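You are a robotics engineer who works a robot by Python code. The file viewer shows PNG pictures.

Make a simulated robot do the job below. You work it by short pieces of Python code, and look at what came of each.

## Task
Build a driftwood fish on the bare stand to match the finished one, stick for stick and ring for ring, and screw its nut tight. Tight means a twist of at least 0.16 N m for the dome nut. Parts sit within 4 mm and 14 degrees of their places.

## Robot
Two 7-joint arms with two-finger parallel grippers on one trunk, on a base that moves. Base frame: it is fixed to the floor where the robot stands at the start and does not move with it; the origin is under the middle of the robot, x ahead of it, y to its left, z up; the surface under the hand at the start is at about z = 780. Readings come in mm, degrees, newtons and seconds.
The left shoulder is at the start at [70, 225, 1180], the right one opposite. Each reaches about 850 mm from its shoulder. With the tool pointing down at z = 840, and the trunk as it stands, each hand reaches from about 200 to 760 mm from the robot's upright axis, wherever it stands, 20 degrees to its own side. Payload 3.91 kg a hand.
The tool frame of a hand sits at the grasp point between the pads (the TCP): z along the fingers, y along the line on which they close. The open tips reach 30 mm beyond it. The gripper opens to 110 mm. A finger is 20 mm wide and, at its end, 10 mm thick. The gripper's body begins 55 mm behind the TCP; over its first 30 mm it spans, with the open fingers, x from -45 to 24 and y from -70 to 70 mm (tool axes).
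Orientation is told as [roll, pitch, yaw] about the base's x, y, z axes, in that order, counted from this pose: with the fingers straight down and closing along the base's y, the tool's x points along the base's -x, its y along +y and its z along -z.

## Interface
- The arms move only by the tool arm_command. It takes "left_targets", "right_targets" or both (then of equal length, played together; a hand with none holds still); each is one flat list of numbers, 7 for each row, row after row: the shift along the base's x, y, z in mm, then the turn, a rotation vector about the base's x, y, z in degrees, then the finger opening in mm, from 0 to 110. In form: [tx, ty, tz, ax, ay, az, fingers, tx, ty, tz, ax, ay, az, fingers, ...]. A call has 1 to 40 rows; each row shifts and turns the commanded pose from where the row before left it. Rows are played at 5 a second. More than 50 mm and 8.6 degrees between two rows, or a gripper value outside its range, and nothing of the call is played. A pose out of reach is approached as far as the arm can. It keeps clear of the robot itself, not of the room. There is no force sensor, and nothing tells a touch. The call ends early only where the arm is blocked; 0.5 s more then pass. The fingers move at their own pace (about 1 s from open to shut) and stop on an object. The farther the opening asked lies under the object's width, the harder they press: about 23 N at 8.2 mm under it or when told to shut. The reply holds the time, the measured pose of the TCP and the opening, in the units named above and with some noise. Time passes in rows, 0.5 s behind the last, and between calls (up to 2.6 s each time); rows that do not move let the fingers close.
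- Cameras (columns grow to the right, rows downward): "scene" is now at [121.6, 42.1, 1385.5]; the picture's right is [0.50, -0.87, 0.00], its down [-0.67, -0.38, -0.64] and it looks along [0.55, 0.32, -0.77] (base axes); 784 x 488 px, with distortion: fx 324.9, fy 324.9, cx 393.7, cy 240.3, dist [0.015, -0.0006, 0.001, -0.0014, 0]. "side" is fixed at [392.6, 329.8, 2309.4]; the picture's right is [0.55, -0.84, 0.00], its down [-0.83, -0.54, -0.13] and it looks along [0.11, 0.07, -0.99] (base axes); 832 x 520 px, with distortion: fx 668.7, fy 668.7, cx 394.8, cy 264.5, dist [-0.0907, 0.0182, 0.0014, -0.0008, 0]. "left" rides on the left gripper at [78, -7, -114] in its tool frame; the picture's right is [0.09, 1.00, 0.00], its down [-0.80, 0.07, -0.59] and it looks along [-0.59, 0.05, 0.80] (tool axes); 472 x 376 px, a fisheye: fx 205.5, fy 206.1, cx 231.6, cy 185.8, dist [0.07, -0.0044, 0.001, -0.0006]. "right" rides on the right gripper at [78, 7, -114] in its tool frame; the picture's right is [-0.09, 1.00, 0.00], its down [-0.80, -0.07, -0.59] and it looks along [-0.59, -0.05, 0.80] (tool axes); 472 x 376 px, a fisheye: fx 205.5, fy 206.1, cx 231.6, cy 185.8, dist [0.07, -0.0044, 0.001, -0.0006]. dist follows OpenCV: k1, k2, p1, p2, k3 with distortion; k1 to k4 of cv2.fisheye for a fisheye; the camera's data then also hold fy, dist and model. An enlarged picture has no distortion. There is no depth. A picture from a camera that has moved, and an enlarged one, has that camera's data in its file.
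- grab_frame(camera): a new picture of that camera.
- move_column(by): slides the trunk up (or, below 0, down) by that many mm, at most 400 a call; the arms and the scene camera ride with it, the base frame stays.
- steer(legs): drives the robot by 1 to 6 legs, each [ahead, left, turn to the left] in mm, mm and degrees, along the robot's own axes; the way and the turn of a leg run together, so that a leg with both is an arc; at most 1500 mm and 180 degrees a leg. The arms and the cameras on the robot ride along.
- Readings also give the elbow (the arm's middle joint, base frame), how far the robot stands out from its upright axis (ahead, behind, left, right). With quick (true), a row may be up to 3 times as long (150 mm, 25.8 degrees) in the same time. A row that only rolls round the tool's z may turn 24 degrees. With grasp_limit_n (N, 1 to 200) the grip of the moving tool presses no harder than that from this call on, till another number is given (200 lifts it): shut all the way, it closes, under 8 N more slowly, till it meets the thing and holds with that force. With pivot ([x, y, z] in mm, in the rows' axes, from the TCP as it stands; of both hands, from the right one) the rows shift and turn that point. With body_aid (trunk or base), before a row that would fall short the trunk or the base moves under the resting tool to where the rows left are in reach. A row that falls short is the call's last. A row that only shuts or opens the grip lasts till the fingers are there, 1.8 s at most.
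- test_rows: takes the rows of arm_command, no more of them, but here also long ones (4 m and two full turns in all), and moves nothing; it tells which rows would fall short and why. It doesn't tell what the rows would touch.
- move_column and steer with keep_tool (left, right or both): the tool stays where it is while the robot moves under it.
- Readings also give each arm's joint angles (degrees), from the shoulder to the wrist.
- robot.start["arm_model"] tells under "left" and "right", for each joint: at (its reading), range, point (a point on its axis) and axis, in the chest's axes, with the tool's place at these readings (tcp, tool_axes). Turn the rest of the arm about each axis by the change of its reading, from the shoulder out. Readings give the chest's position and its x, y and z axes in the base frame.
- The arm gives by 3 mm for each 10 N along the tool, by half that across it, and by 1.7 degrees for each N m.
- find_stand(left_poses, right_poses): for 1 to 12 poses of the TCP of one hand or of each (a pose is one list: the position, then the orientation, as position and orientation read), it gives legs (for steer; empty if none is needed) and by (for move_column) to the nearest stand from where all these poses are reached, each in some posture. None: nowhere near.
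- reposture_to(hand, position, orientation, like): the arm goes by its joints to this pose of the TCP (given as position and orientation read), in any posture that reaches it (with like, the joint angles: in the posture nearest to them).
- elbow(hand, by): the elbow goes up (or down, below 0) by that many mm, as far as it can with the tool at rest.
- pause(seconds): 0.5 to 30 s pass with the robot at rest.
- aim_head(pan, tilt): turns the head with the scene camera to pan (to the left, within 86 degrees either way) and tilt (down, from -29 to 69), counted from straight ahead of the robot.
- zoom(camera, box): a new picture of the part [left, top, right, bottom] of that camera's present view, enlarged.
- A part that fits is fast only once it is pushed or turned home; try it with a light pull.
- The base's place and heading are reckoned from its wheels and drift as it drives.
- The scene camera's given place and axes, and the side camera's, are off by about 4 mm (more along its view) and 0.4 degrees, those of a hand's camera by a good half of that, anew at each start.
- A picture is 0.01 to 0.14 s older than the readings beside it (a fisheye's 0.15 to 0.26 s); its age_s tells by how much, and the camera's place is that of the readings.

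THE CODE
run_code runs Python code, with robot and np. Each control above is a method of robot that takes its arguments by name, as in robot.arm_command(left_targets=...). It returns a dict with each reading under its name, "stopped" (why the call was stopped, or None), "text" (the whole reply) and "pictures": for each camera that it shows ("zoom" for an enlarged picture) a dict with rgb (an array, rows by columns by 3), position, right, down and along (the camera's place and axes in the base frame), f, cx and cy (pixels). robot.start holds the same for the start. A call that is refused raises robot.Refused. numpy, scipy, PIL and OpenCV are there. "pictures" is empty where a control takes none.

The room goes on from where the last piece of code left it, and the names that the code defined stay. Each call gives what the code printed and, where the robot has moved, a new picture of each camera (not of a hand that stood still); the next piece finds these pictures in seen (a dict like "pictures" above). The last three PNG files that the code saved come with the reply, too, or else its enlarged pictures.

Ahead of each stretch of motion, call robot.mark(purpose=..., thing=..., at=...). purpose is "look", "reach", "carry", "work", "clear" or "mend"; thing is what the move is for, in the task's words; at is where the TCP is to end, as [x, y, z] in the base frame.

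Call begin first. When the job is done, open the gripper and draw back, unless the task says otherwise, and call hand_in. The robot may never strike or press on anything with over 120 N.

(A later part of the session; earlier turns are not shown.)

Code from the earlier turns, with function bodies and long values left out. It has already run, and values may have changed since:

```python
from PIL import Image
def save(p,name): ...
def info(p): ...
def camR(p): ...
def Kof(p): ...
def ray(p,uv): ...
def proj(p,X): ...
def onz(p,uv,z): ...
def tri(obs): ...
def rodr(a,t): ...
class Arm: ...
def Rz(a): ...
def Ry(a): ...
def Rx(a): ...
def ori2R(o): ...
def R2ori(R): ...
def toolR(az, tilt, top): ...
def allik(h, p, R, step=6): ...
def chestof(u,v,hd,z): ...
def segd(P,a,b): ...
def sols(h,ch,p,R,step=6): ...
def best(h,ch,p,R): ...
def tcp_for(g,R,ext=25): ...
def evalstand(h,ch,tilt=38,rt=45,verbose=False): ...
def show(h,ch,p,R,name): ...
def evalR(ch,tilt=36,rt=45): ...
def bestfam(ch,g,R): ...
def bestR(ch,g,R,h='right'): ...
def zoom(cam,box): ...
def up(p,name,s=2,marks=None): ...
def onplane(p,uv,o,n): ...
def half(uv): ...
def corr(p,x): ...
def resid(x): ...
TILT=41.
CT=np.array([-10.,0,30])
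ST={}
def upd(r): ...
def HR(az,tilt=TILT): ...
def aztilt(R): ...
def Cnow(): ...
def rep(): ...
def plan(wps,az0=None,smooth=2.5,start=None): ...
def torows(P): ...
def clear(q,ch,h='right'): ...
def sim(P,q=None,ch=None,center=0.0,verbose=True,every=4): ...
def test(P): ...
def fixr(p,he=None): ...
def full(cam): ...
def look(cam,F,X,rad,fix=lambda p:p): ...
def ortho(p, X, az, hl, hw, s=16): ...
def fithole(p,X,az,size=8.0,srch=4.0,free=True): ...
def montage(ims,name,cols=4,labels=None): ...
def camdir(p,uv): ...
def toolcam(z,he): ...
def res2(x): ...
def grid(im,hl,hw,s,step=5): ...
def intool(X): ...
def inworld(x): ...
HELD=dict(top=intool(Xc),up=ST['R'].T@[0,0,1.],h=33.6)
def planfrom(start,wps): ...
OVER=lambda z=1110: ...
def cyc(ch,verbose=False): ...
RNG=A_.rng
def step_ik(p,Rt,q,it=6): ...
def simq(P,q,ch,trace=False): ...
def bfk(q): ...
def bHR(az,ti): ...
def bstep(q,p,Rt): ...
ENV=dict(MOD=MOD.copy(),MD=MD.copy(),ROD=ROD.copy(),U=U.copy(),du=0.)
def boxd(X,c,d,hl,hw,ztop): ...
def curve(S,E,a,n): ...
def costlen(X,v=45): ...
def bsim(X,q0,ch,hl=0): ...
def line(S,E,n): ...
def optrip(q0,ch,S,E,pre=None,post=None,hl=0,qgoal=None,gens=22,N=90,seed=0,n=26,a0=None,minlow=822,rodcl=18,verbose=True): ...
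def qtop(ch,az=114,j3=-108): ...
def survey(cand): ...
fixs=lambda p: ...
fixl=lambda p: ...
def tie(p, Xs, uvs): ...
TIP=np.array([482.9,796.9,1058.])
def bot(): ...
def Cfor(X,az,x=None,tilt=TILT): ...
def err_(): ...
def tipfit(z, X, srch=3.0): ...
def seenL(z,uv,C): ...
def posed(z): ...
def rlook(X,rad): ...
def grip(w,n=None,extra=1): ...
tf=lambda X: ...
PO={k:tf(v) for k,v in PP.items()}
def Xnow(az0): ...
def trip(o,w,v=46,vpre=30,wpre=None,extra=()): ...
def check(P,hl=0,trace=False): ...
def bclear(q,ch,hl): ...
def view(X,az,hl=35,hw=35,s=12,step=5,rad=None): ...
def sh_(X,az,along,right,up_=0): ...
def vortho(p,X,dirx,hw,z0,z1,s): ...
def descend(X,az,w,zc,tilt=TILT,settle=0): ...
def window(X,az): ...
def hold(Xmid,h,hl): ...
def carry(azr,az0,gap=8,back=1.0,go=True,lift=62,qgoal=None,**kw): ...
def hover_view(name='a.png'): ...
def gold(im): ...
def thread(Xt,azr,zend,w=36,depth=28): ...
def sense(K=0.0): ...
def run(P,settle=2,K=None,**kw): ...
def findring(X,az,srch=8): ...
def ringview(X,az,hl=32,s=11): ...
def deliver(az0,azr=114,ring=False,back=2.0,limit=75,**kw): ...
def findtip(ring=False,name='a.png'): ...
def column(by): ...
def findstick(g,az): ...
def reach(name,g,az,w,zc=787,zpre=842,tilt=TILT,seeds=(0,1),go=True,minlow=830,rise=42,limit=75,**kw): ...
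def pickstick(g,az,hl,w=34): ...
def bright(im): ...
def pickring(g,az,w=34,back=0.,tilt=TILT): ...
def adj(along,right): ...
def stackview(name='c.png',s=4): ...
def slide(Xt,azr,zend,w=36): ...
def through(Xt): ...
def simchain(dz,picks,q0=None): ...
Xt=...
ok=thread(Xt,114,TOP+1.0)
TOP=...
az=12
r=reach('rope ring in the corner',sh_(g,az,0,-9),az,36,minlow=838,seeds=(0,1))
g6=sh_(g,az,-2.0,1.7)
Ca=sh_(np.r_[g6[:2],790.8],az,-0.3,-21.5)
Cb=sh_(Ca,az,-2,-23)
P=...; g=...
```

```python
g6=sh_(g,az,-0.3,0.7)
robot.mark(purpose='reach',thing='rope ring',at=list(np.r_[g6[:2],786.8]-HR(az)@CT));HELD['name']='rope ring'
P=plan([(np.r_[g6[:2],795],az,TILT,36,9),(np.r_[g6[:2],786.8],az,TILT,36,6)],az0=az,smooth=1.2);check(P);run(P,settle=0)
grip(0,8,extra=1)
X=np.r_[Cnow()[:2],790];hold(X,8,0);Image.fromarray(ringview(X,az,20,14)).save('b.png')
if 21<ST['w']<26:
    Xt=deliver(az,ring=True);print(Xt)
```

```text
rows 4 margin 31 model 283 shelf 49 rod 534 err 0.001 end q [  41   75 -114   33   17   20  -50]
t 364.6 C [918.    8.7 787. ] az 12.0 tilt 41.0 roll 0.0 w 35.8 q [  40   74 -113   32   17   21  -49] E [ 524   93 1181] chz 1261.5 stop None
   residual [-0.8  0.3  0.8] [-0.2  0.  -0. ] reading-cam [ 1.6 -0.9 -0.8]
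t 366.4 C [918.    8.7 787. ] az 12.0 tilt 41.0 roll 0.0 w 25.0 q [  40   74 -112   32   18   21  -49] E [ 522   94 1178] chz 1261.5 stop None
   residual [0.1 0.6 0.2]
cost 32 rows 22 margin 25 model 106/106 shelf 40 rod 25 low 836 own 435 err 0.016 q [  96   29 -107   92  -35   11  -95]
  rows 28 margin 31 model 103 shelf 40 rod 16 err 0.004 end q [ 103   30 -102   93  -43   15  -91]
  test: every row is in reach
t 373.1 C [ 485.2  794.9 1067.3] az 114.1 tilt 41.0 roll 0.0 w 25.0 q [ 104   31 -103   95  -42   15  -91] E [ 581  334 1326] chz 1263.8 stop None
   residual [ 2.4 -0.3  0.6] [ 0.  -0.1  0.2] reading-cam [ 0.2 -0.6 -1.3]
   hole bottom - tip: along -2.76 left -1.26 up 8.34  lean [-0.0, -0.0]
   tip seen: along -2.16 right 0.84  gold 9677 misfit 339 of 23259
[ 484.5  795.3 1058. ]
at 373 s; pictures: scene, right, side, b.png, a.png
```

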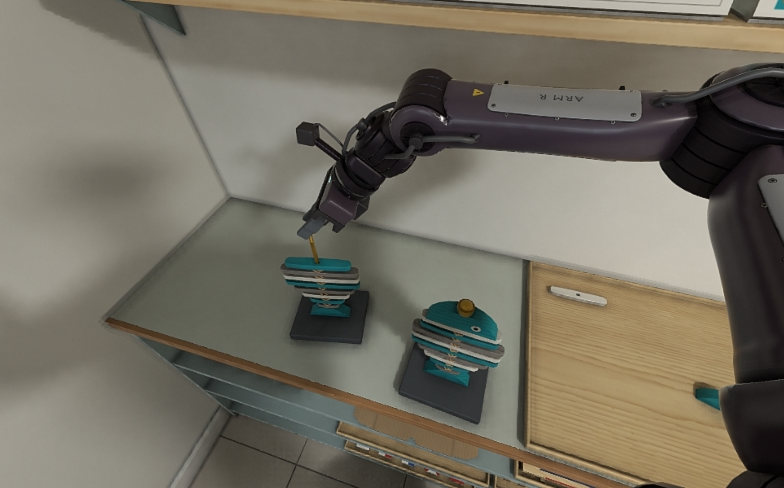

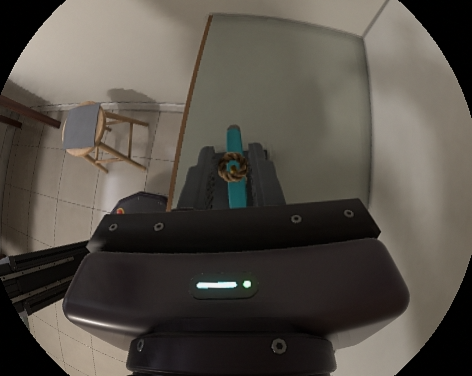

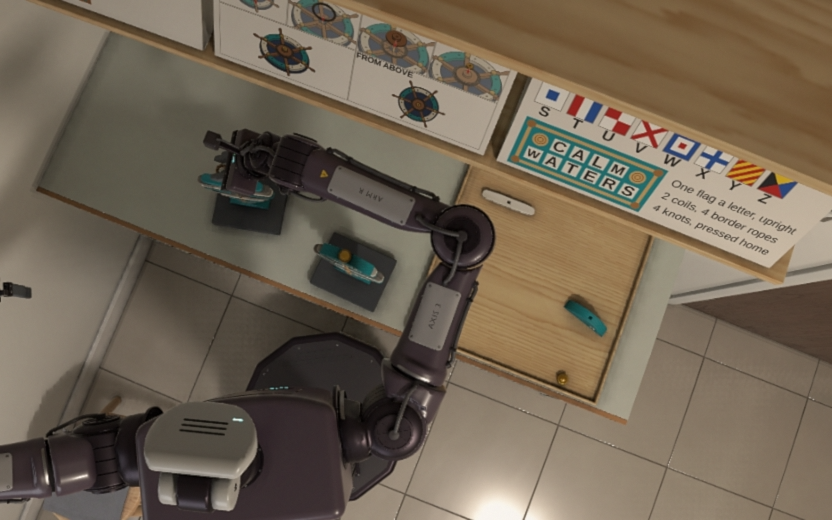

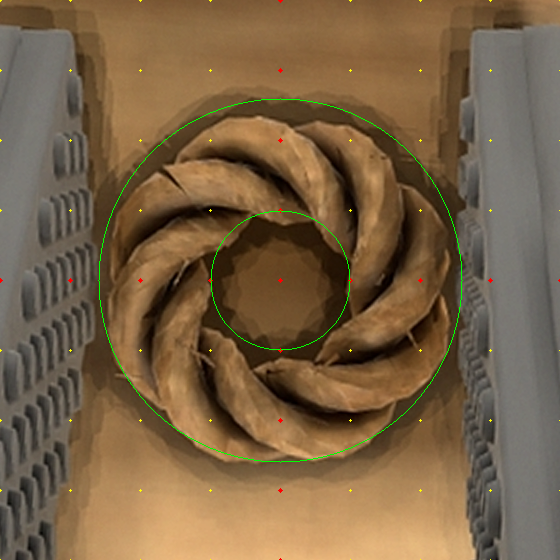

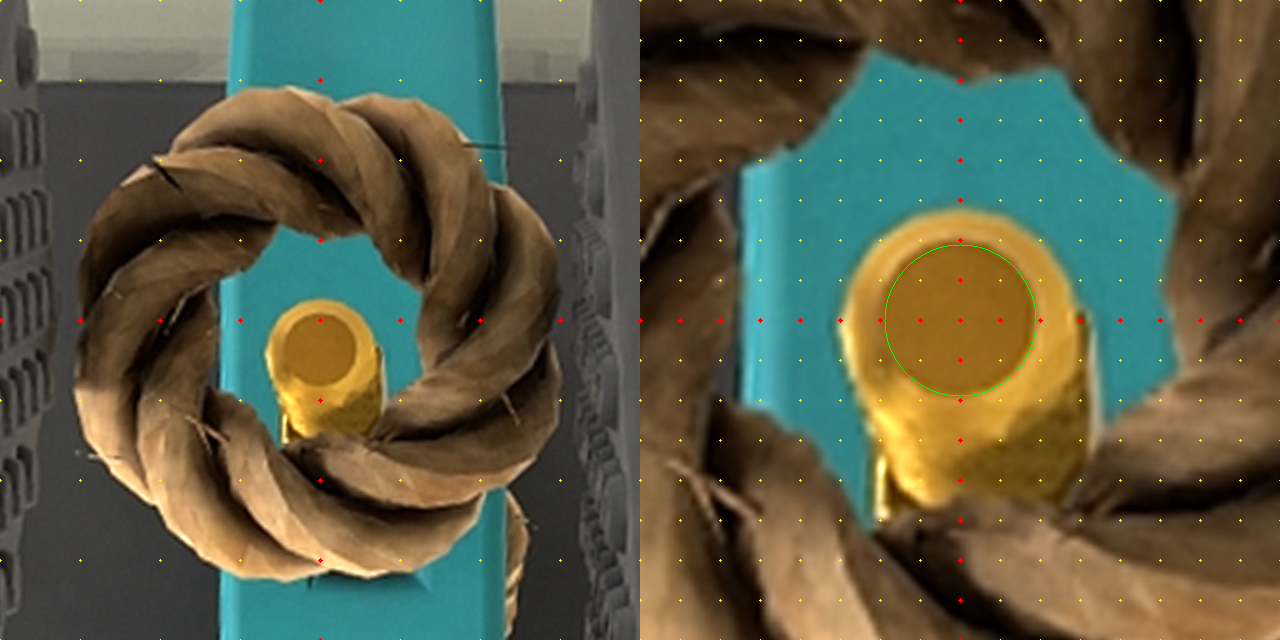

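```python
adj(-0.7,-0.1)
ok=thread(Xt,114,TOP+1.0)
print(ok)
if ok:
    TOP+=8
    g=PO['whiteM']; az=102.6
    r=reach('medium white stick',g,az,36,seeds=(0,1,2),minlow=836,limit=45)
    print(r)
    if r:
        g=findstick(g,az)
        montage([view(g,az,85,25,6),view(g,az,20,20,20)],'a.png')
```

```text
t 375.3 C [ 484.4  796.  1031. ] az 114.0 tilt 41.0 roll -0.0 w 25.0 q [ 100   31 -104   94  -39   13  -93] E [ 584  337 1309] chz 1263.8 stop None
   residual [-2.   1.   1.5] [ 0.1 -0.   0.1] reading-cam [-0.3  0.  -0.3]
   gold at tip 0.61, z residual 1.5, width 25.0
  rows 5 margin 40 model 127 shelf 50 rod 4 err 0.000 end q [  96   29 -107   92  -35   11  -96]
t 377.0 C [484.3 795.8 988.1] az 114.0 tilt 41.0 roll -0.0 w 24.7 q [  96   30 -106   93  -36   10  -96] E [ 583  343 1285] chz 1263.7 stop None
   residual [-0.5 -0.5  0.7] [-0.2 -0.   0.1] reading-cam [ 1.3  0.7 -1.1]
t 377.8 C [484.2 795.8 988.1] az 114.0 tilt 41.0 roll -0.0 w 35.8 q [  96   30 -106   93  -35   10  -96] E [ 582  344 1283] chz 1263.8 stop None
   residual [-0.1  0.   0.1]
True
cost 19 rows 13 margin 19 model 85/85 shelf 43 rod 18 low 854 own 444 err 0.012 q [  64   62 -118   38  -14   65 -137]
  rows 17 margin 19 model 85 shelf 43 rod 0 err 0.003 end q [  81   69 -127   49  -24   62 -142]
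  test: every row is in reach
t 382.5 C [811.7 300.7 841.5] az 102.5 tilt 41.0 roll -0.2 w 35.8 q [  80   70 -124   50  -28   60 -145] E [ 561  135 1230] chz 1264.1 stop None
   residual [-1.3  0.7 -0.6] [-0.1  0.2 -0.1] reading-cam [ 1.3  0.2 -1.5]
True
   hole [-0.3 -0.5  0. ] az 103.1
at 383 s; pictures: scene, right, side, b.png, c.png, a.png
```

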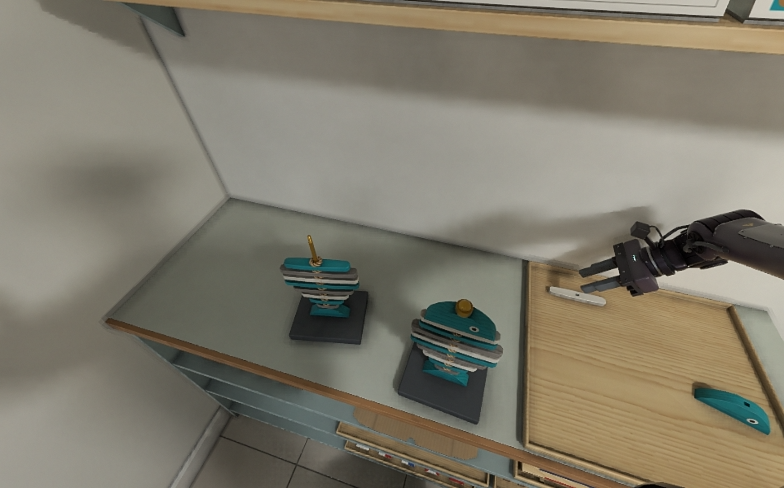

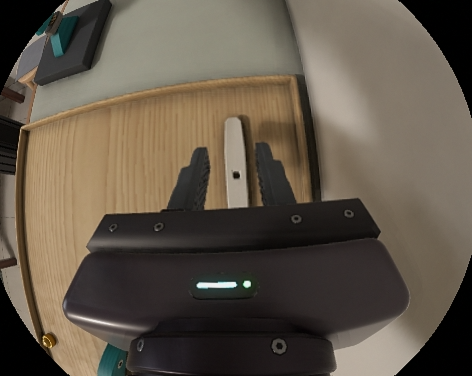

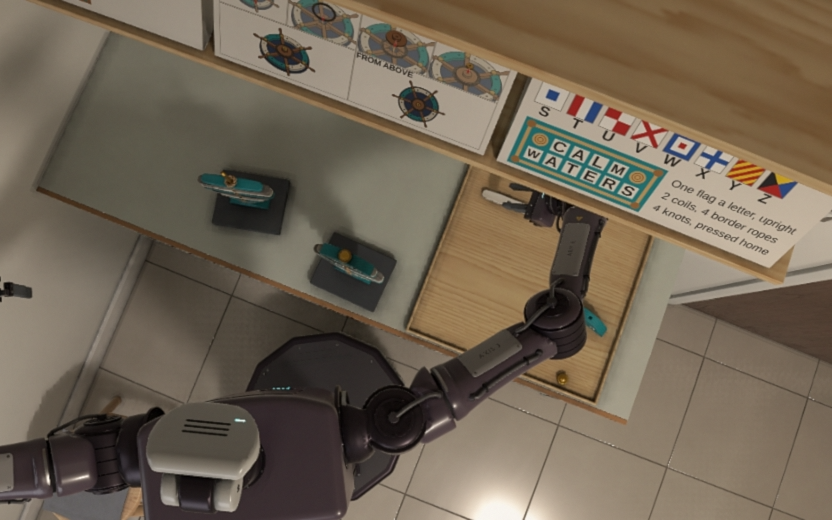

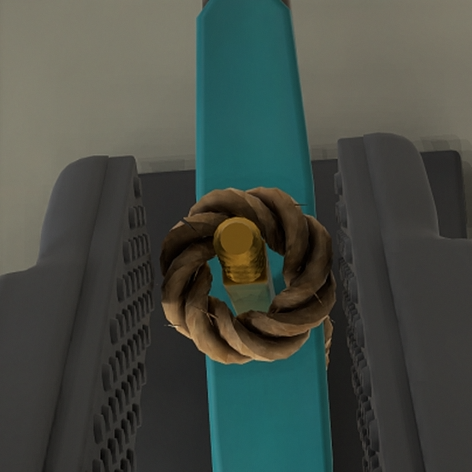

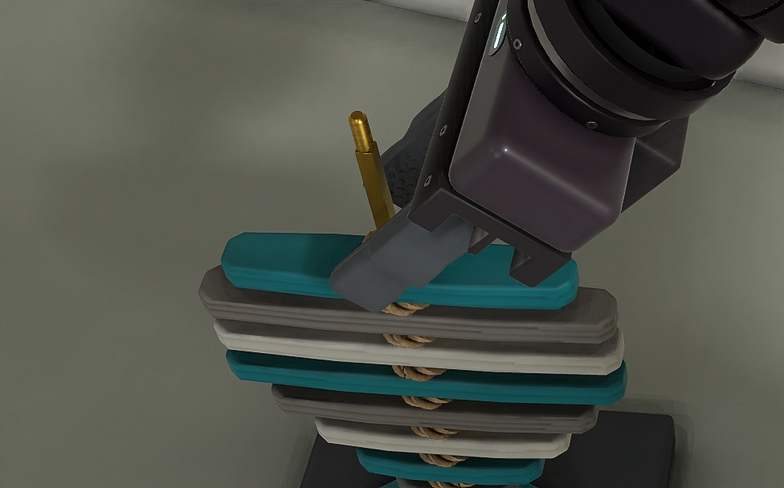

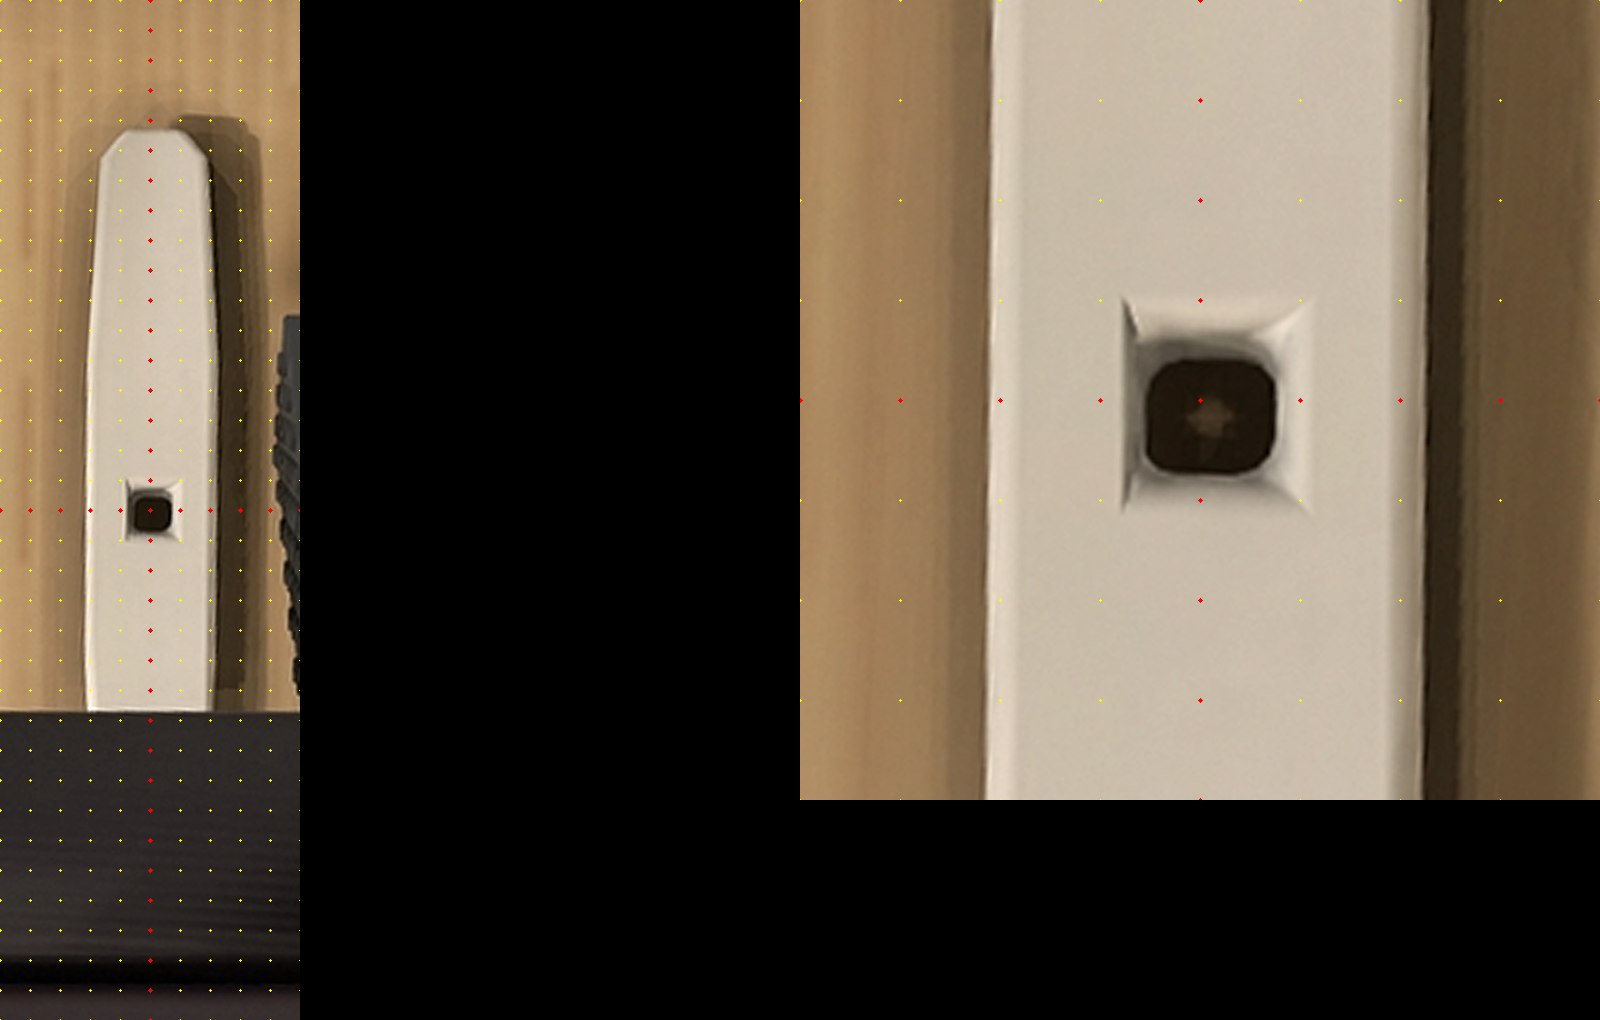

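```python
ZH2=look('scene',full('scene'),np.r_[PO['head'][:2],808],70,fixs)
ZM=look('scene',full('scene'),np.r_[PO['modnut'][:2],1040],60,fixs)
ZMn=look('scene',full('scene'),np.r_[PO['modnut'][:2],1060],24,fixs)
montage([ZH2['rgb'],ZM['rgb']],'c.png')
az=102.2
if pickstick(sh_(g,az,0,0.3),az,63,w=36):
    Xt=deliver(az)
    print(Xt)
```

```text
rows 6 margin 23 model 259 shelf 44 rod 492 err 0.001 end q [  64   62 -116   39  -18   63 -140]
t 384.0 C [812.7 299.7 787.4] az 102.2 tilt 41.0 roll 0.0 w 35.8 q [  64   63 -116   39  -18   64 -140] E [ 561  157 1189] chz 1264.1 stop None
   residual [-0.1 -0.8  0.2] [ 0.1 -0.  -0.1] reading-cam [-1.2 -0.6 -1. ]
t 385.6 C [812.7 299.6 787.4] az 102.2 tilt 41.0 roll -0.0 w 21.6 q [  64   62 -116   38  -18   64 -140] E [ 564  164 1185] chz 1264.1 stop None
   residual [-0.6 -1.1 -0.3]
   window along 0.47 right 0.00 size 5.4 x 6.5
   grip ok True
cost 21 rows 14 margin 18 model 104/104 shelf 39 rod 13 low 851 own 436 err 0.008 q [  97   29 -107   92  -35   11  -95]
  rows 21 margin 18 model 103 shelf 39 rod 0 err 0.003 end q [ 103   30 -103   93  -42   15  -90]
  test: every row is in reach
t 391.2 C [ 484.   794.6 1067.8] az 114.1 tilt 41.1 roll 0.1 w 21.6 q [ 105   31 -103   95  -41   16  -90] E [ 579  332 1328] chz 1260.8 stop None
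   residual [ 0.2 -0.2  0.6] [ 0.1 -0.1  0.2] reading-cam [-1.1 -1.6 -1.2]
   hole bottom - tip: along -2.11 left -0.08 up 8.36  lean [-0.1, -0.1]
   tip seen: along -1.20 right 0.66  gold 5604 misfit 123 of 12937
[ 484.   796.1 1058. ]
at 391 s; pictures: scene, right, side, c.png, b.png, a.png
```

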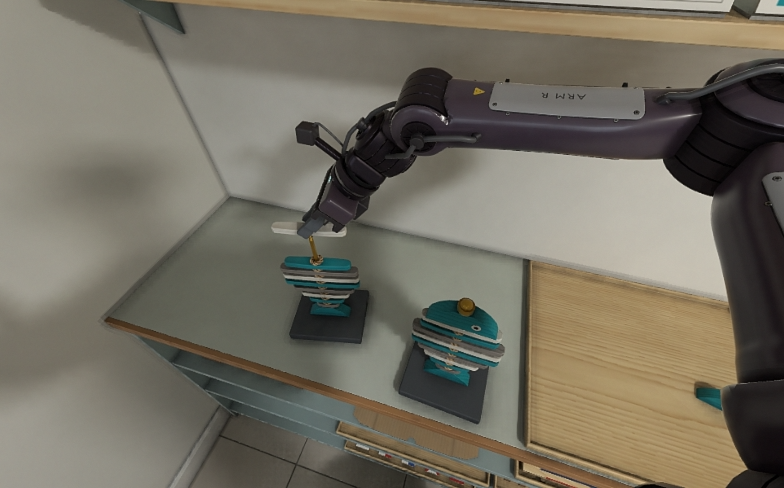

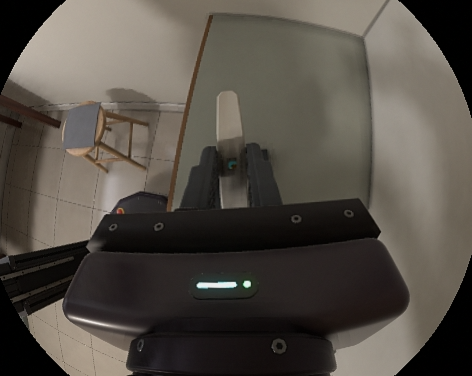

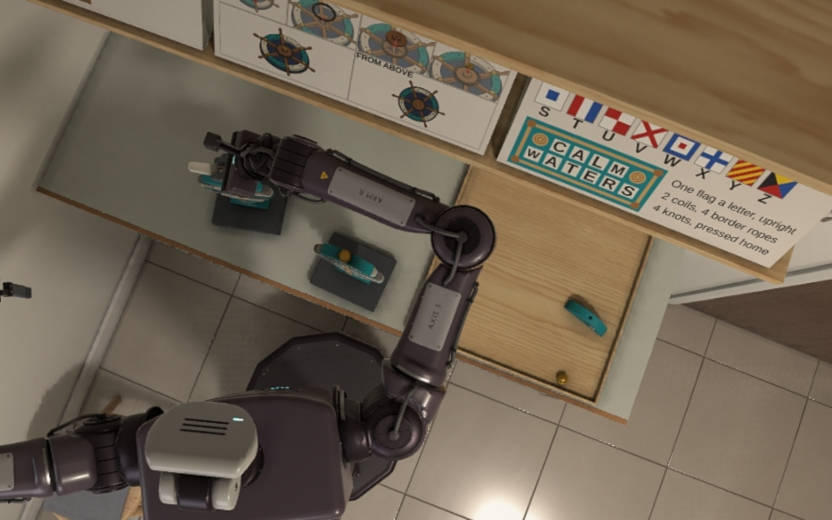

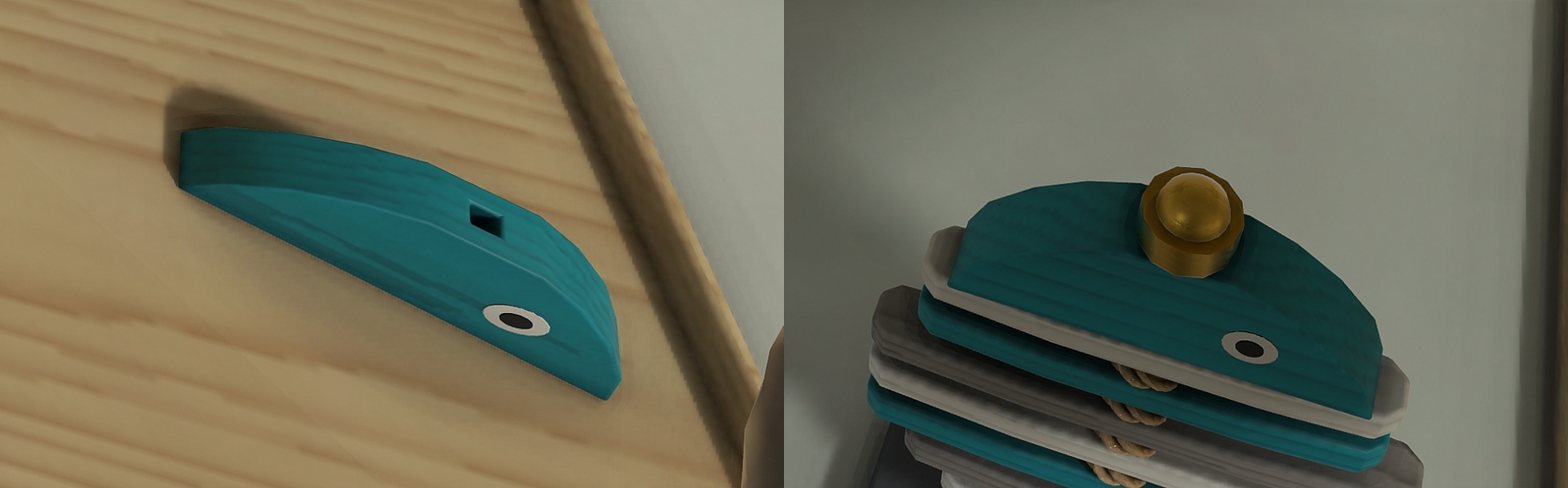

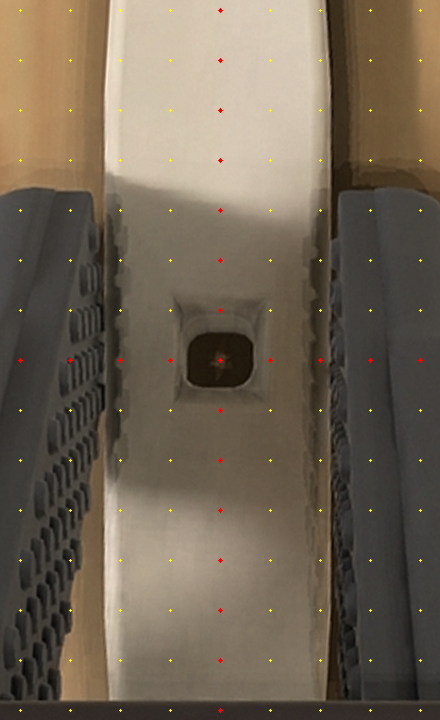

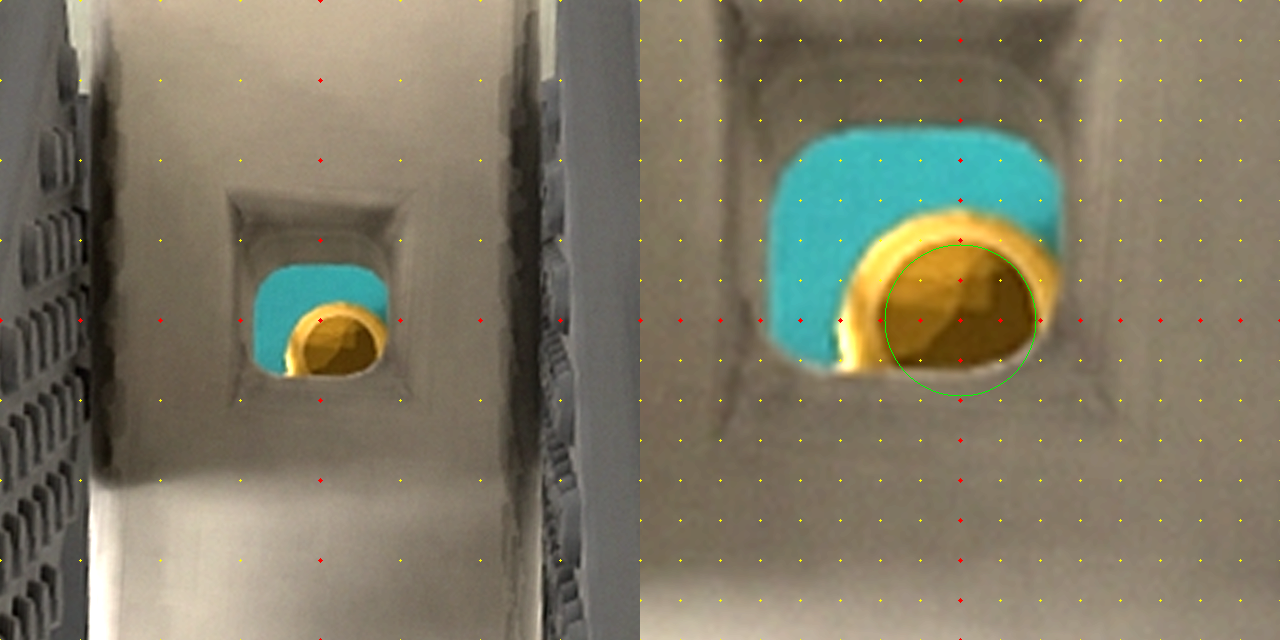

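```python
ok=thread(Xt,114,TOP+1.0)
print(ok)
if ok:
    TOP+=12
print(RNG)
```

```text
t 393.4 C [ 484.2  795.6 1031.4] az 114.0 tilt 41.0 roll -0.0 w 21.6 q [ 101   31 -105   95  -38   13  -92] E [ 582  335 1308] chz 1260.8 stop None
   residual [-0.5  0.8  0.6] [ 0.3 -0.1  0.1] reading-cam [ 0.9 -2.3 -0.4]
   gold at tip 0.61, z residual 0.6, width 21.6
  rows 5 margin 40 model 130 shelf 49 rod 4 err 0.000 end q [  97   30 -107   92  -35   11  -94]
t 394.7 C [484.2 795.7 996.5] az 114.1 tilt 41.0 roll 0.0 w 21.6 q [  98   30 -108   93  -34   11  -94] E [ 584  340 1291] chz 1262.8 stop None
   residual [-0.1  0.3  0.3] [0.2 0.  0.3] reading-cam [0.5 0.1 0.6]
t 395.5 C [484.2 795.7 996.5] az 114.1 tilt 41.0 roll 0.0 w 35.6 q [  98   30 -108   93  -35   11  -94] E [ 584  340 1291] chz 1261.5 stop None
   residual [ 0.1  0.2 -0. ]
True
[[ -66.  170.]
 [ -23.  147.]
 [-147.  147.]
 [   2.  144.]
 [ -84.   84.]
 [-115.  115.]
 [-172.  172.]]
at 396 s; pictures: scene, right, side, b.png, c.png
```

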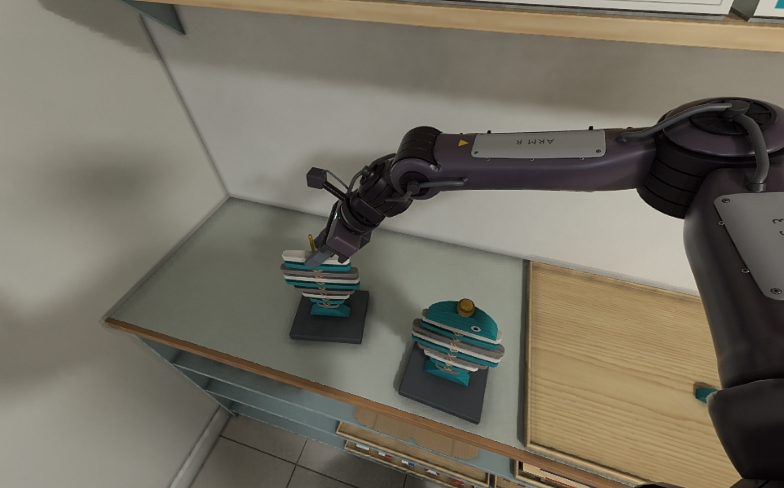

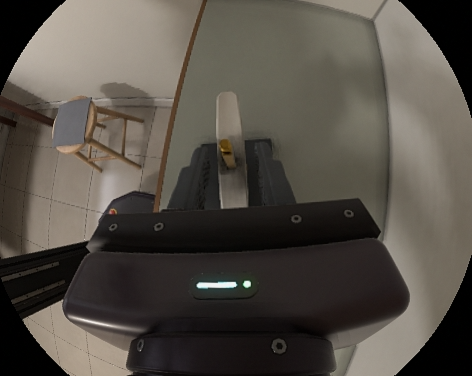

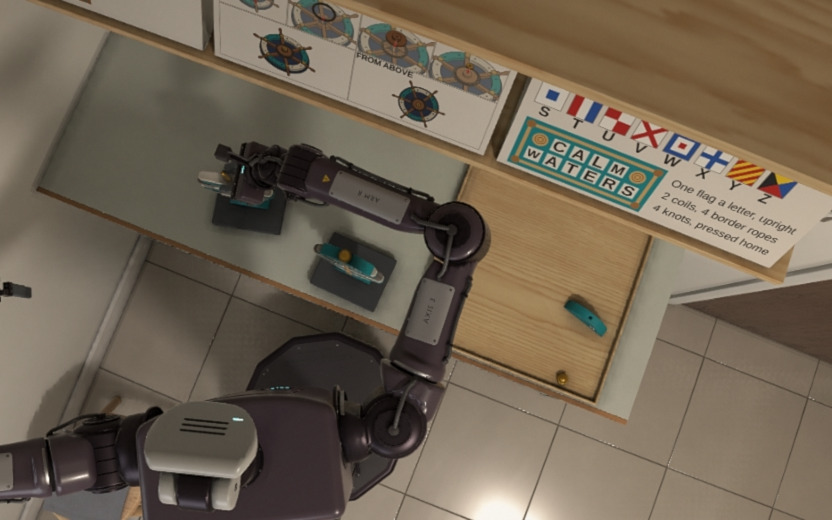

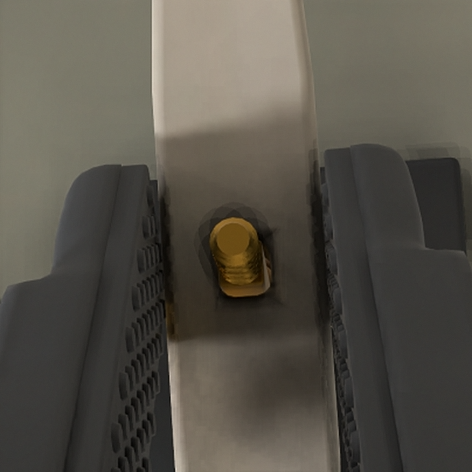

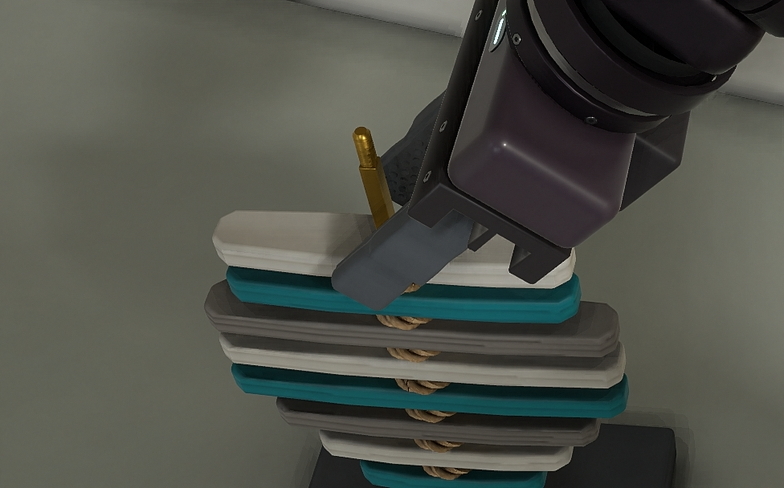

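```python
TH=31
gh=np.array([681,8,828.]);gn=np.array([540,-21,786.])
def headchain(dz,az=85,azn=60):
    ch=(ST['ch'][0]+np.array([0,0,dz]),ST['ch'][1]);q=ST['q'].copy();Xn=Xnow(114)+[0,0,dz,0,0];ENV['stack']=(TOP,65)
    S=np.r_[sh_(Xn[:3],114,-30,0,42 if dz<60 else 0),114,41]
    o=optrip(q,ch,S,[*gh[:2],865,az,TH],pre=Xn,post=[*gh[:2],806,az,TH],minlow=850,gens=16,verbose=False);print(dz,'head go  ',o['txt']);q=o['qend']
    Xn=np.r_[gh[:2],806,az,TH]
    o=optrip(q,ch,Xn+[0,0,62,0,0],[*TIP[:2],1102,114,TH],pre=Xn,post=[*TIP[:2],1027,114,TH],hl=55,minlow=850,gens=16,rodcl=30,verbose=False);print(dz,'head back',o['txt']);q=o['qend']
    return q
for dz in (0,90,170):
    q=headchain(dz)
```

```text
0 head go   cost 28 rows 19 margin 17 model 56/56 shelf 47 rod 19 low 854 own 442 err 0.010 q [  67  101 -130   62  -11   56 -144]
0 head back cost 30 rows 20 margin 17 model 65/65 shelf 38 rod 31 low 852 own 429 err 0.010 q [ 95  22 -92  85 -59   9 -98]
90 head go   cost 31 rows 19 margin 16 model 63/63 shelf 31 rod 53 low 855 own 442 err 0.009 q [ -1  69 -90  25  48  58 -96]
90 head back cost 33 rows 20 margin 16 model 75/75 shelf 35 rod 31 low 850 own 430 err 0.018 q [  94   20 -109   84  -42   10  -96]
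170 head go   cost 75 rows 20 margin 5 model 61/61 shelf 17 rod 111 low 859 own 442 err 0.094 q [   5   58  -73   13    0   67 -141]
170 head back cost 123 rows 21 margin -12 model 65/65 shelf 33 rod 31 low 857 own 434 err 0.085 q [  87   17 -114   77  -34    8  -99]
at 396 s; pictures: none, as the robot has not moved
```

```python
q0=np.array([95,22,-92,85,-59,9,-98.])
for dz in (0,60,120,170):
    ch=(ST['ch'][0]+np.array([0,0,dz]),ST['ch'][1]);ENV['stack']=None
    X=np.r_[line(np.r_[TIP[:2],1027+dz,114,31],np.r_[TIP[:2],1060,114,0],14),line(np.r_[TIP[:2],1060,114,0],np.r_[TIP[:2],1060,-150,0],30)]
    Q,err,(m,sh,rd,low,own)=bsim(X[None],q0,ch,0)
    print(dz)
    for i in (0,13,23,33,43):print('   ',X[i].round(),Q[0,i].round().astype(int),'err %.3f model %d shelf %d'%(err[0,i],m[0,i],sh[0,i]))
print(robot.start['arm_model']['right'])
```

```text
0
    [ 483.  797. 1027.  114.   31.] [ 95  22 -92  85 -59   9 -97] err 0.000 model 163 shelf 59
    [ 483.  797. 1060.  114.    0.] [ 108  -15 -109   42  -88   29 -110] err 0.007 model 212 shelf 76
    [ 483.  797. 1060.   32.    0.] [104 -14 -99  36 -94  17 -34] err 0.001 model 199 shelf 61
    [ 483.  797. 1060.  -59.    0.] [100  -8 -88  43 -98   6  61] err 0.001 model 188 shelf 54
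    [ 483.  797. 1060. -150.    0.] [  98  -10  -83   42 -100    1  153] err 0.001 model 179 shelf 60
60
    [ 483.  797. 1087.  114.   31.] [ 95  22 -92  85 -59   9 -97] err 0.000 model 198 shelf 33
    [ 483.  797. 1060.  114.    0.] [ 102  -13 -109   45  -83   23 -106] err 0.005 model 216 shelf 76
    [ 483.  797. 1060.   32.    0.] [ 97 -12 -97  39 -90  11 -31] err 0.001 model 202 shelf 54
    [ 483.  797. 1060.  -59.    0.] [ 92  -7 -86  45 -94  -1  62] err 0.001 model 195 shelf 44
    [ 483.  797. 1060. -150.    0.] [ 89  -9 -79  43 -97  -9 153] err 0.001 model 191 shelf 47
120
    [ 483.  797. 1147.  114.   31.] [ 95  22 -92  85 -59   9 -97] err 0.000 model 240 shelf 29
    [ 483.  797. 1060.  114.    0.] [  95  -13 -111   44  -78   20 -105] err 0.005 model 216 shelf 76
    [ 483.  797. 1060.   32.    0.] [ 90 -12 -97  37 -85   5 -32] err 0.001 model 202 shelf 47
    [ 483.  797. 1060.  -59.    0.] [ 84  -7 -84  43 -91  -9  59] err 0.001 model 195 shelf 34
    [ 483.  797. 1060. -150.    0.] [ 81  -9 -75  41 -94 -19 150] err 0.001 model 191 shelf 35
170
    [ 483.  797. 1197.  114.   31.] [ 95  22 -92  85 -59   9 -97] err 0.000 model 277 shelf 28
    [ 483.  797. 1060.  114.    0.] [  90  -15 -114   40  -74   18 -106] err 0.007 model 216 shelf 74
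    [ 483.  797. 1060.   32.    0.] [ 84 -13 -98  32 -81   2 -35] err 0.001 model 202 shelf 42
    [ 483.  797. 1060.  -59.    0.] [ 78  -8 -81  38 -87 -16  55] err 0.001 model 195 shelf 27
    [ 483.  797. 1060. -150.    0.] [ 74 -10 -70  36 -90 -28 144] err 0.001 model 191 shelf 26
{'at': [153.11, -0.91, -128.39, 93.75, -44.57, 60.42, -172.08], 'range': [[-66.0, 170.0], [-23.0, 147.0], [-147.0, 147.0], [2.0, 144.0], [-84.0, 84.0], [-115.0, 115.0], [-172.0, 172.0]], 'point': [[66.4, -157.7, 0.0], [66.4, -227.7, -0.1], [106.8, -226.4, 80.3], [212.2, -207.8, 262.1], [369.7, 16.2, 180.9], [434.5, 25.4, 144.2], [434.8, 25.6, 89.2]], 'axis': [[0.0, -1.0, -0.0023], [0.8933, 0.001, -0.4495], [0.4494, 0.0138, 0.8932], [-0.7046, 0.6202, 0.3449], [0.4843, 0.065, 0.8725], [-0.138, 0.9904, 0.0028], [0.0053, 0.0035, -1.0]], 'slides': [False, False, False, False, False, False, False], 'tcp': [435.5, 26.0, -45.8], 'tool_axes': [[-1.0, -0.0002, -0.0053], [-0.0002, 1.0, 0.0035], [0.0053, 0.0035, -1.0]]}
at 396 s; pictures: none, as the robot has not moved
```

```python
def selfmotion(p,R,ch,nseed=400,seed=0,q0=None):
    c,Rc=ch;rs=np.random.RandomState(seed);q=RNG[:,0]+rs.rand(nseed,7)*(RNG[:,1]-RNG[:,0])
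    pl=np.tile((np.array(p)-c)@Rc,(nseed,1));Rl=np.tile(Rc.T@R,(nseed,1,1))
    for i in range(80):
        q,e=bstep(q,pl,Rl);q[:,:6]=np.clip(q[:,:6],RNG[:6,0],RNG[:6,1]);q[:,6]=(q[:,6]+180)%360-180
    q=q[e<0.003];mg=np.minimum(q-RNG[:,0],RNG[:,1]-q)[:,:6].min(1)
    m,sh,rd,low,own=bclear(q,ch,0);E=bfk(q)[2][:,3]@Rc.T+c
    return q,mg,m,sh,own,E
for dz in (0,60,120,175):
    ch=(ST['ch'][0]+np.array([0,0,dz]),ST['ch'][1])
    q,mg,m,sh,own,E=selfmotion([*TIP[:2],1085],HR(20,0),ch)
    print('dz',dz,len(q));o=np.argsort(q[:,2])
    for i in o[::max(1,len(o)//10)]:print('   ',q[i].round().astype(int),'mg %d model %d shelf %d own %d'%(mg[i],m[i],sh[i],own[i]),E[i].round())
```

```text
dz 0 86
    [ 130  -17 -147   69  -29   58   30] mg 0 model 193 shelf 78 own 284 [ 403.  491. 1432.]
    [ 130  -17 -147   69  -29   58   30] mg 0 model 193 shelf 78 own 284 [ 403.  491. 1432.]
    [ 130  -17 -147   69  -29   58   30] mg 0 model 193 shelf 78 own 284 [ 403.  491. 1432.]
    [ 129  -16 -144   68  -35   57   25] mg 2 model 193 shelf 78 own 290 [ 410.  491. 1428.]
    [ 123  -14 -134   62  -56   51   10] mg 9 model 193 shelf 78 own 310 [ 430.  495. 1407.]
    [ 113  -11 -117   52  -79   37   -8] mg 5 model 193 shelf 78 own 333 [ 450.  503. 1367.]
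    [ 110  -11 -112   49  -84   31  -11] mg 0 model 193 shelf 78 own 337 [ 455.  506. 1354.]
    [ 110  -11 -112   49  -84   31  -11] mg 0 model 193 shelf 78 own 337 [ 455.  506. 1354.]
    [ 110  -11 -112   49  -84   31  -11] mg 0 model 193 shelf 78 own 337 [ 455.  506. 1354.]
    [ 110  -11 -112   49  -84   31  -11] mg 0 model 193 shelf 78 own 337 [ 455.  506. 1354.]
    [ 110  -11 -112   49  -84   31  -11] mg 0 model 193 shelf 78 own 337 [ 455.  506. 1354.]
dz 60 84
    [ 123  -17 -147   68  -31   51   28] mg 0 model 193 shelf 78 own 301 [ 417.  505. 1461.]
    [ 123  -17 -147   68  -31   51   28] mg 0 model 193 shelf 78 own 301 [ 417.  505. 1461.]
    [ 123  -17 -147   68  -31   51   28] mg 0 model 193 shelf 78 own 301 [ 417.  505. 1461.]
    [ 123  -17 -146   68  -32   51   27] mg 0 model 193 shelf 78 own 302 [ 419.  505. 1460.]
    [ 115  -13 -132   61  -56   43    9] mg 10 model 193 shelf 78 own 328 [ 445.  505. 1431.]
    [ 106  -10 -118   54  -74   31   -5] mg 9 model 193 shelf 78 own 345 [ 463.  507. 1395.]
    [ 102  -10 -109   50  -82   22  -10] mg 2 model 193 shelf 78 own 351 [ 468.  508. 1375.]
    [ 100  -10 -105   48  -84   19  -12] mg 0 model 193 shelf 74 own 353 [ 470.  509. 1368.]
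    [ 100  -10 -105   48  -84   19  -12] mg 0 model 193 shelf 74 own 353 [ 470.  509. 1368.]
    [ 100  -10 -105   48  -84   19  -12] mg 0 model 193 shelf 74 own 353 [ 470.  509. 1368.]
    [ 100  -10 -105   48  -84   19  -12] mg 0 model 193 shelf 74 own 353 [ 470.  509. 1368.]
dz 120 130
    [ 114  -18 -147   65  -34   45   25] mg 0 model 193 shelf 78 own 316 [ 429.  519. 1481.]
    [ 114  -18 -147   65  -34   45   25] mg 0 model 193 shelf 78 own 316 [ 429.  519. 1481.]
    [ 114  -18 -147   65  -34   45   25] mg 0 model 193 shelf 78 own 316 [ 429.  519. 1481.]
    [ 101  -11 -122   53  -68   29   -2] mg 11 model 193 shelf 78 own 348 [ 464.  513. 1426.]
    [  94  -10 -107   47  -79   15  -12] mg 4 model 193 shelf 69 own 354 [ 471.  512. 1394.]
    [ 90 -10 -99  43 -84   6 -16] mg 0 model 193 shelf 57 own 355 [ 471.  512. 1377.]
    [  46  -17  -41   59   54 -114 -171] mg 1 model 89 shelf 78 own 274 [ 394.  483. 1196.]
    [  40  -17  -32   66   25 -111 -148] mg 4 model 83 shelf 78 own 258 [ 380.  472. 1177.]
    [  39  -18  -27   68   11 -110 -138] mg 4 model 84 shelf 78 own 250 [ 373.  470. 1173.]
    [  38  -20  -20   68   -9 -110 -123] mg 2 model 90 shelf 78 own 242 [ 363.  474. 1172.]
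dz 175 155
    [ 105  -18 -147   59  -37   40   21] mg 0 model 193 shelf 78 own 326 [ 436.  528. 1492.]
    [ 105  -18 -147   59  -37   40   21] mg 0 model 193 shelf 78 own 326 [ 436.  528. 1492.]
    [ 105  -18 -147   59  -38   40   20] mg 0 model 193 shelf 78 own 326 [ 437.  528. 1491.]
    [  92  -13 -121   47  -67   23   -6] mg 10 model 193 shelf 78 own 346 [ 460.  520. 1438.]
    [ 83 -11 -98  37 -80   1 -20] mg 3 model 193 shelf 51 own 347 [ 462.  516. 1398.]
    [  42  -20  -36   53   55 -103 -174] mg 2 model 140 shelf 78 own 251 [ 370.  484. 1241.]
    [  37  -18  -31   61   25 -103 -149] mg 5 model 126 shelf 78 own 245 [ 368.  466. 1221.]
    [  35  -18  -25   63    4 -103 -133] mg 4 model 125 shelf 78 own 241 [ 364.  462. 1217.]
    [  36  -19  -18   62  -19 -103 -115] mg 3 model 128 shelf 78 own 240 [ 363.  465. 1219.]
    [ 54 -19  -9  34 -84 -94 -54] mg 0 model 168 shelf 48 own 295 [ 411.  503. 1288.]
    [ 50 -21  -5  39 -78 -99 -62] mg 2 model 158 shelf 59 own 281 [ 397.  499. 1273.]
at 396 s; pictures: none, as the robot has not moved
```

```python
def vR(az):return HR(az,0)
def rowsto(poses,w,p0=None,R0=None):
    P=[(ST['p'] if p0 is None else p0,ST['R'] if R0 is None else R0,w)]+[(np.array(p,float),R,w) for p,R in poses];return P
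T0=np.r_[TIP[:2],1090]
P=rowsto([(ST['p']+[0,0,70],ST['R']),(T0+[0,0,20],vR(114)),(T0,vR(170))]+[(T0,vR(a)) for a in range(150,-160,-20)],36)
print(robot.test_rows(right_targets=torows(P))['text'])
def chturn(dh,dz,dxy=(0,0)):
    b=np.array([93.6,394.8,0]);Rr=Rz(dh);return (b+Rr@(ST['ch'][0]-b)+[dxy[0],dxy[1],dz],Rr@ST['ch'][1])
for dh in (10,20,30):
  for dz in (0,100):
    ch=chturn(dh,dz);q,mg,m,sh,own,E=selfmotion([*TIP[:2],1085],HR(20,0),ch);ok=(sh>35)&(m>50);i=np.argmax(np.where(ok,mg,-99))
    print(dh,dz,q[i].round().astype(int),'mg %d model %d shelf %d own %d'%(mg[i],m[i],sh[i],own[i]),E[i].round())
```

```text
every row is in reach
10 0 [ 122    4 -127   74  -66   40    8] mg 18 model 193 shelf 78 own 371 [ 485.  503. 1410.]
10 100 [ 109    5 -125   73  -63   28    9] mg 21 model 193 shelf 74 own 395 [ 506.  520. 1447.]
20 0 [ 126   20 -130   87  -66   35   13] mg 17 model 193 shelf 62 own 413 [ 521.  510. 1420.]
20 100 [ 112   22 -126   86  -64   22   13] mg 20 model 193 shelf 36 own 438 [ 543.  532. 1455.]
30 0 [ 136   33 -140   99  -63   33   18] mg 6 model 193 shelf 44 own 437 [ 537.  518. 1436.]
30 100 [ 126   30 -147   99  -50   25   23] mg 0 model 193 shelf 35 own 445 [ 539.  552. 1503.]
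at 396 s; pictures: scene, side
```

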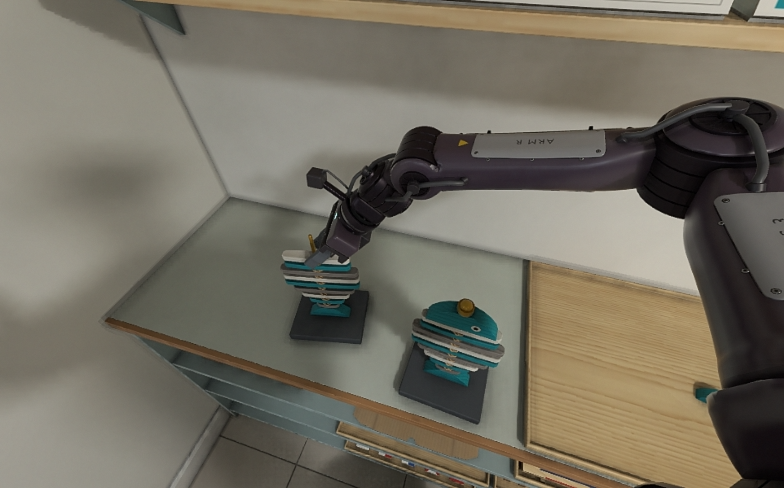

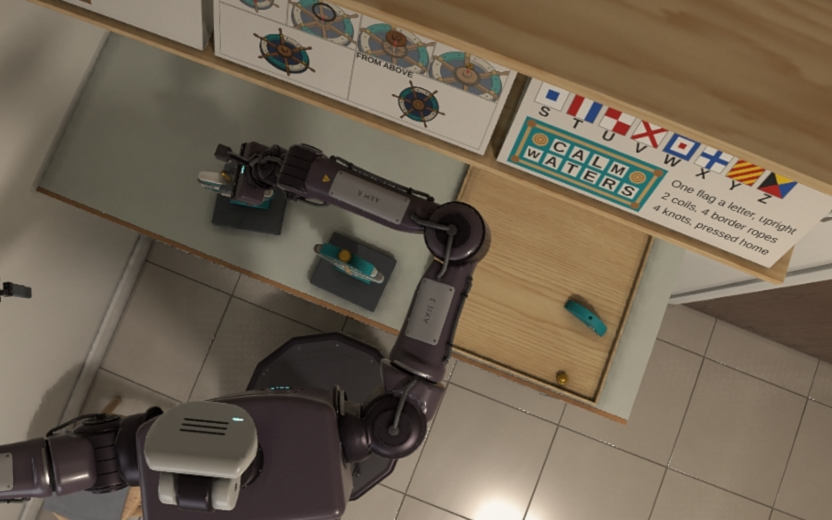

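```python
az=85
r=reach('fish head',gh,az,44,zc=806,zpre=858,tilt=TH,minlow=850,seeds=(0,1,2))
if r:
    Xc,a_,sz,v=fithole(rlook(gh,22),gh,az,7.5,8,free=False);print(Xc,a_)
    g=Xc
    montage([view(g,az,70,30,7),view(g,az,20,20,20)],'a.png')
    stackview('c.png',4)
```

```text
cost 28 rows 19 margin 16 model 54/54 shelf 47 rod 17 low 850 own 442 err 0.012 q [  67  101 -130   62  -12   56 -145]
  rows 22 margin 18 model 51 shelf 50 rod -2 err 0.004 end q [  56  107 -110   68  -27   56 -153]
  test: every row is in reach
t 401.1 C [681.4   7.9 857.6] az 84.8 tilt 31.1 roll 0.2 w 43.7 q [  57  108 -110   68  -28   56 -154] E [ 433    5 1297] chz 1261.2 stop None
   residual [ 0.4 -0.1 -0.6] [ 0.1 -0.3 -0.3] reading-cam [ 0.4 -0.1  0.4]
[684.2   7.8 828. ] 84.99895211334068
at 401 s; pictures: scene, right, side, a.png, c.png
```

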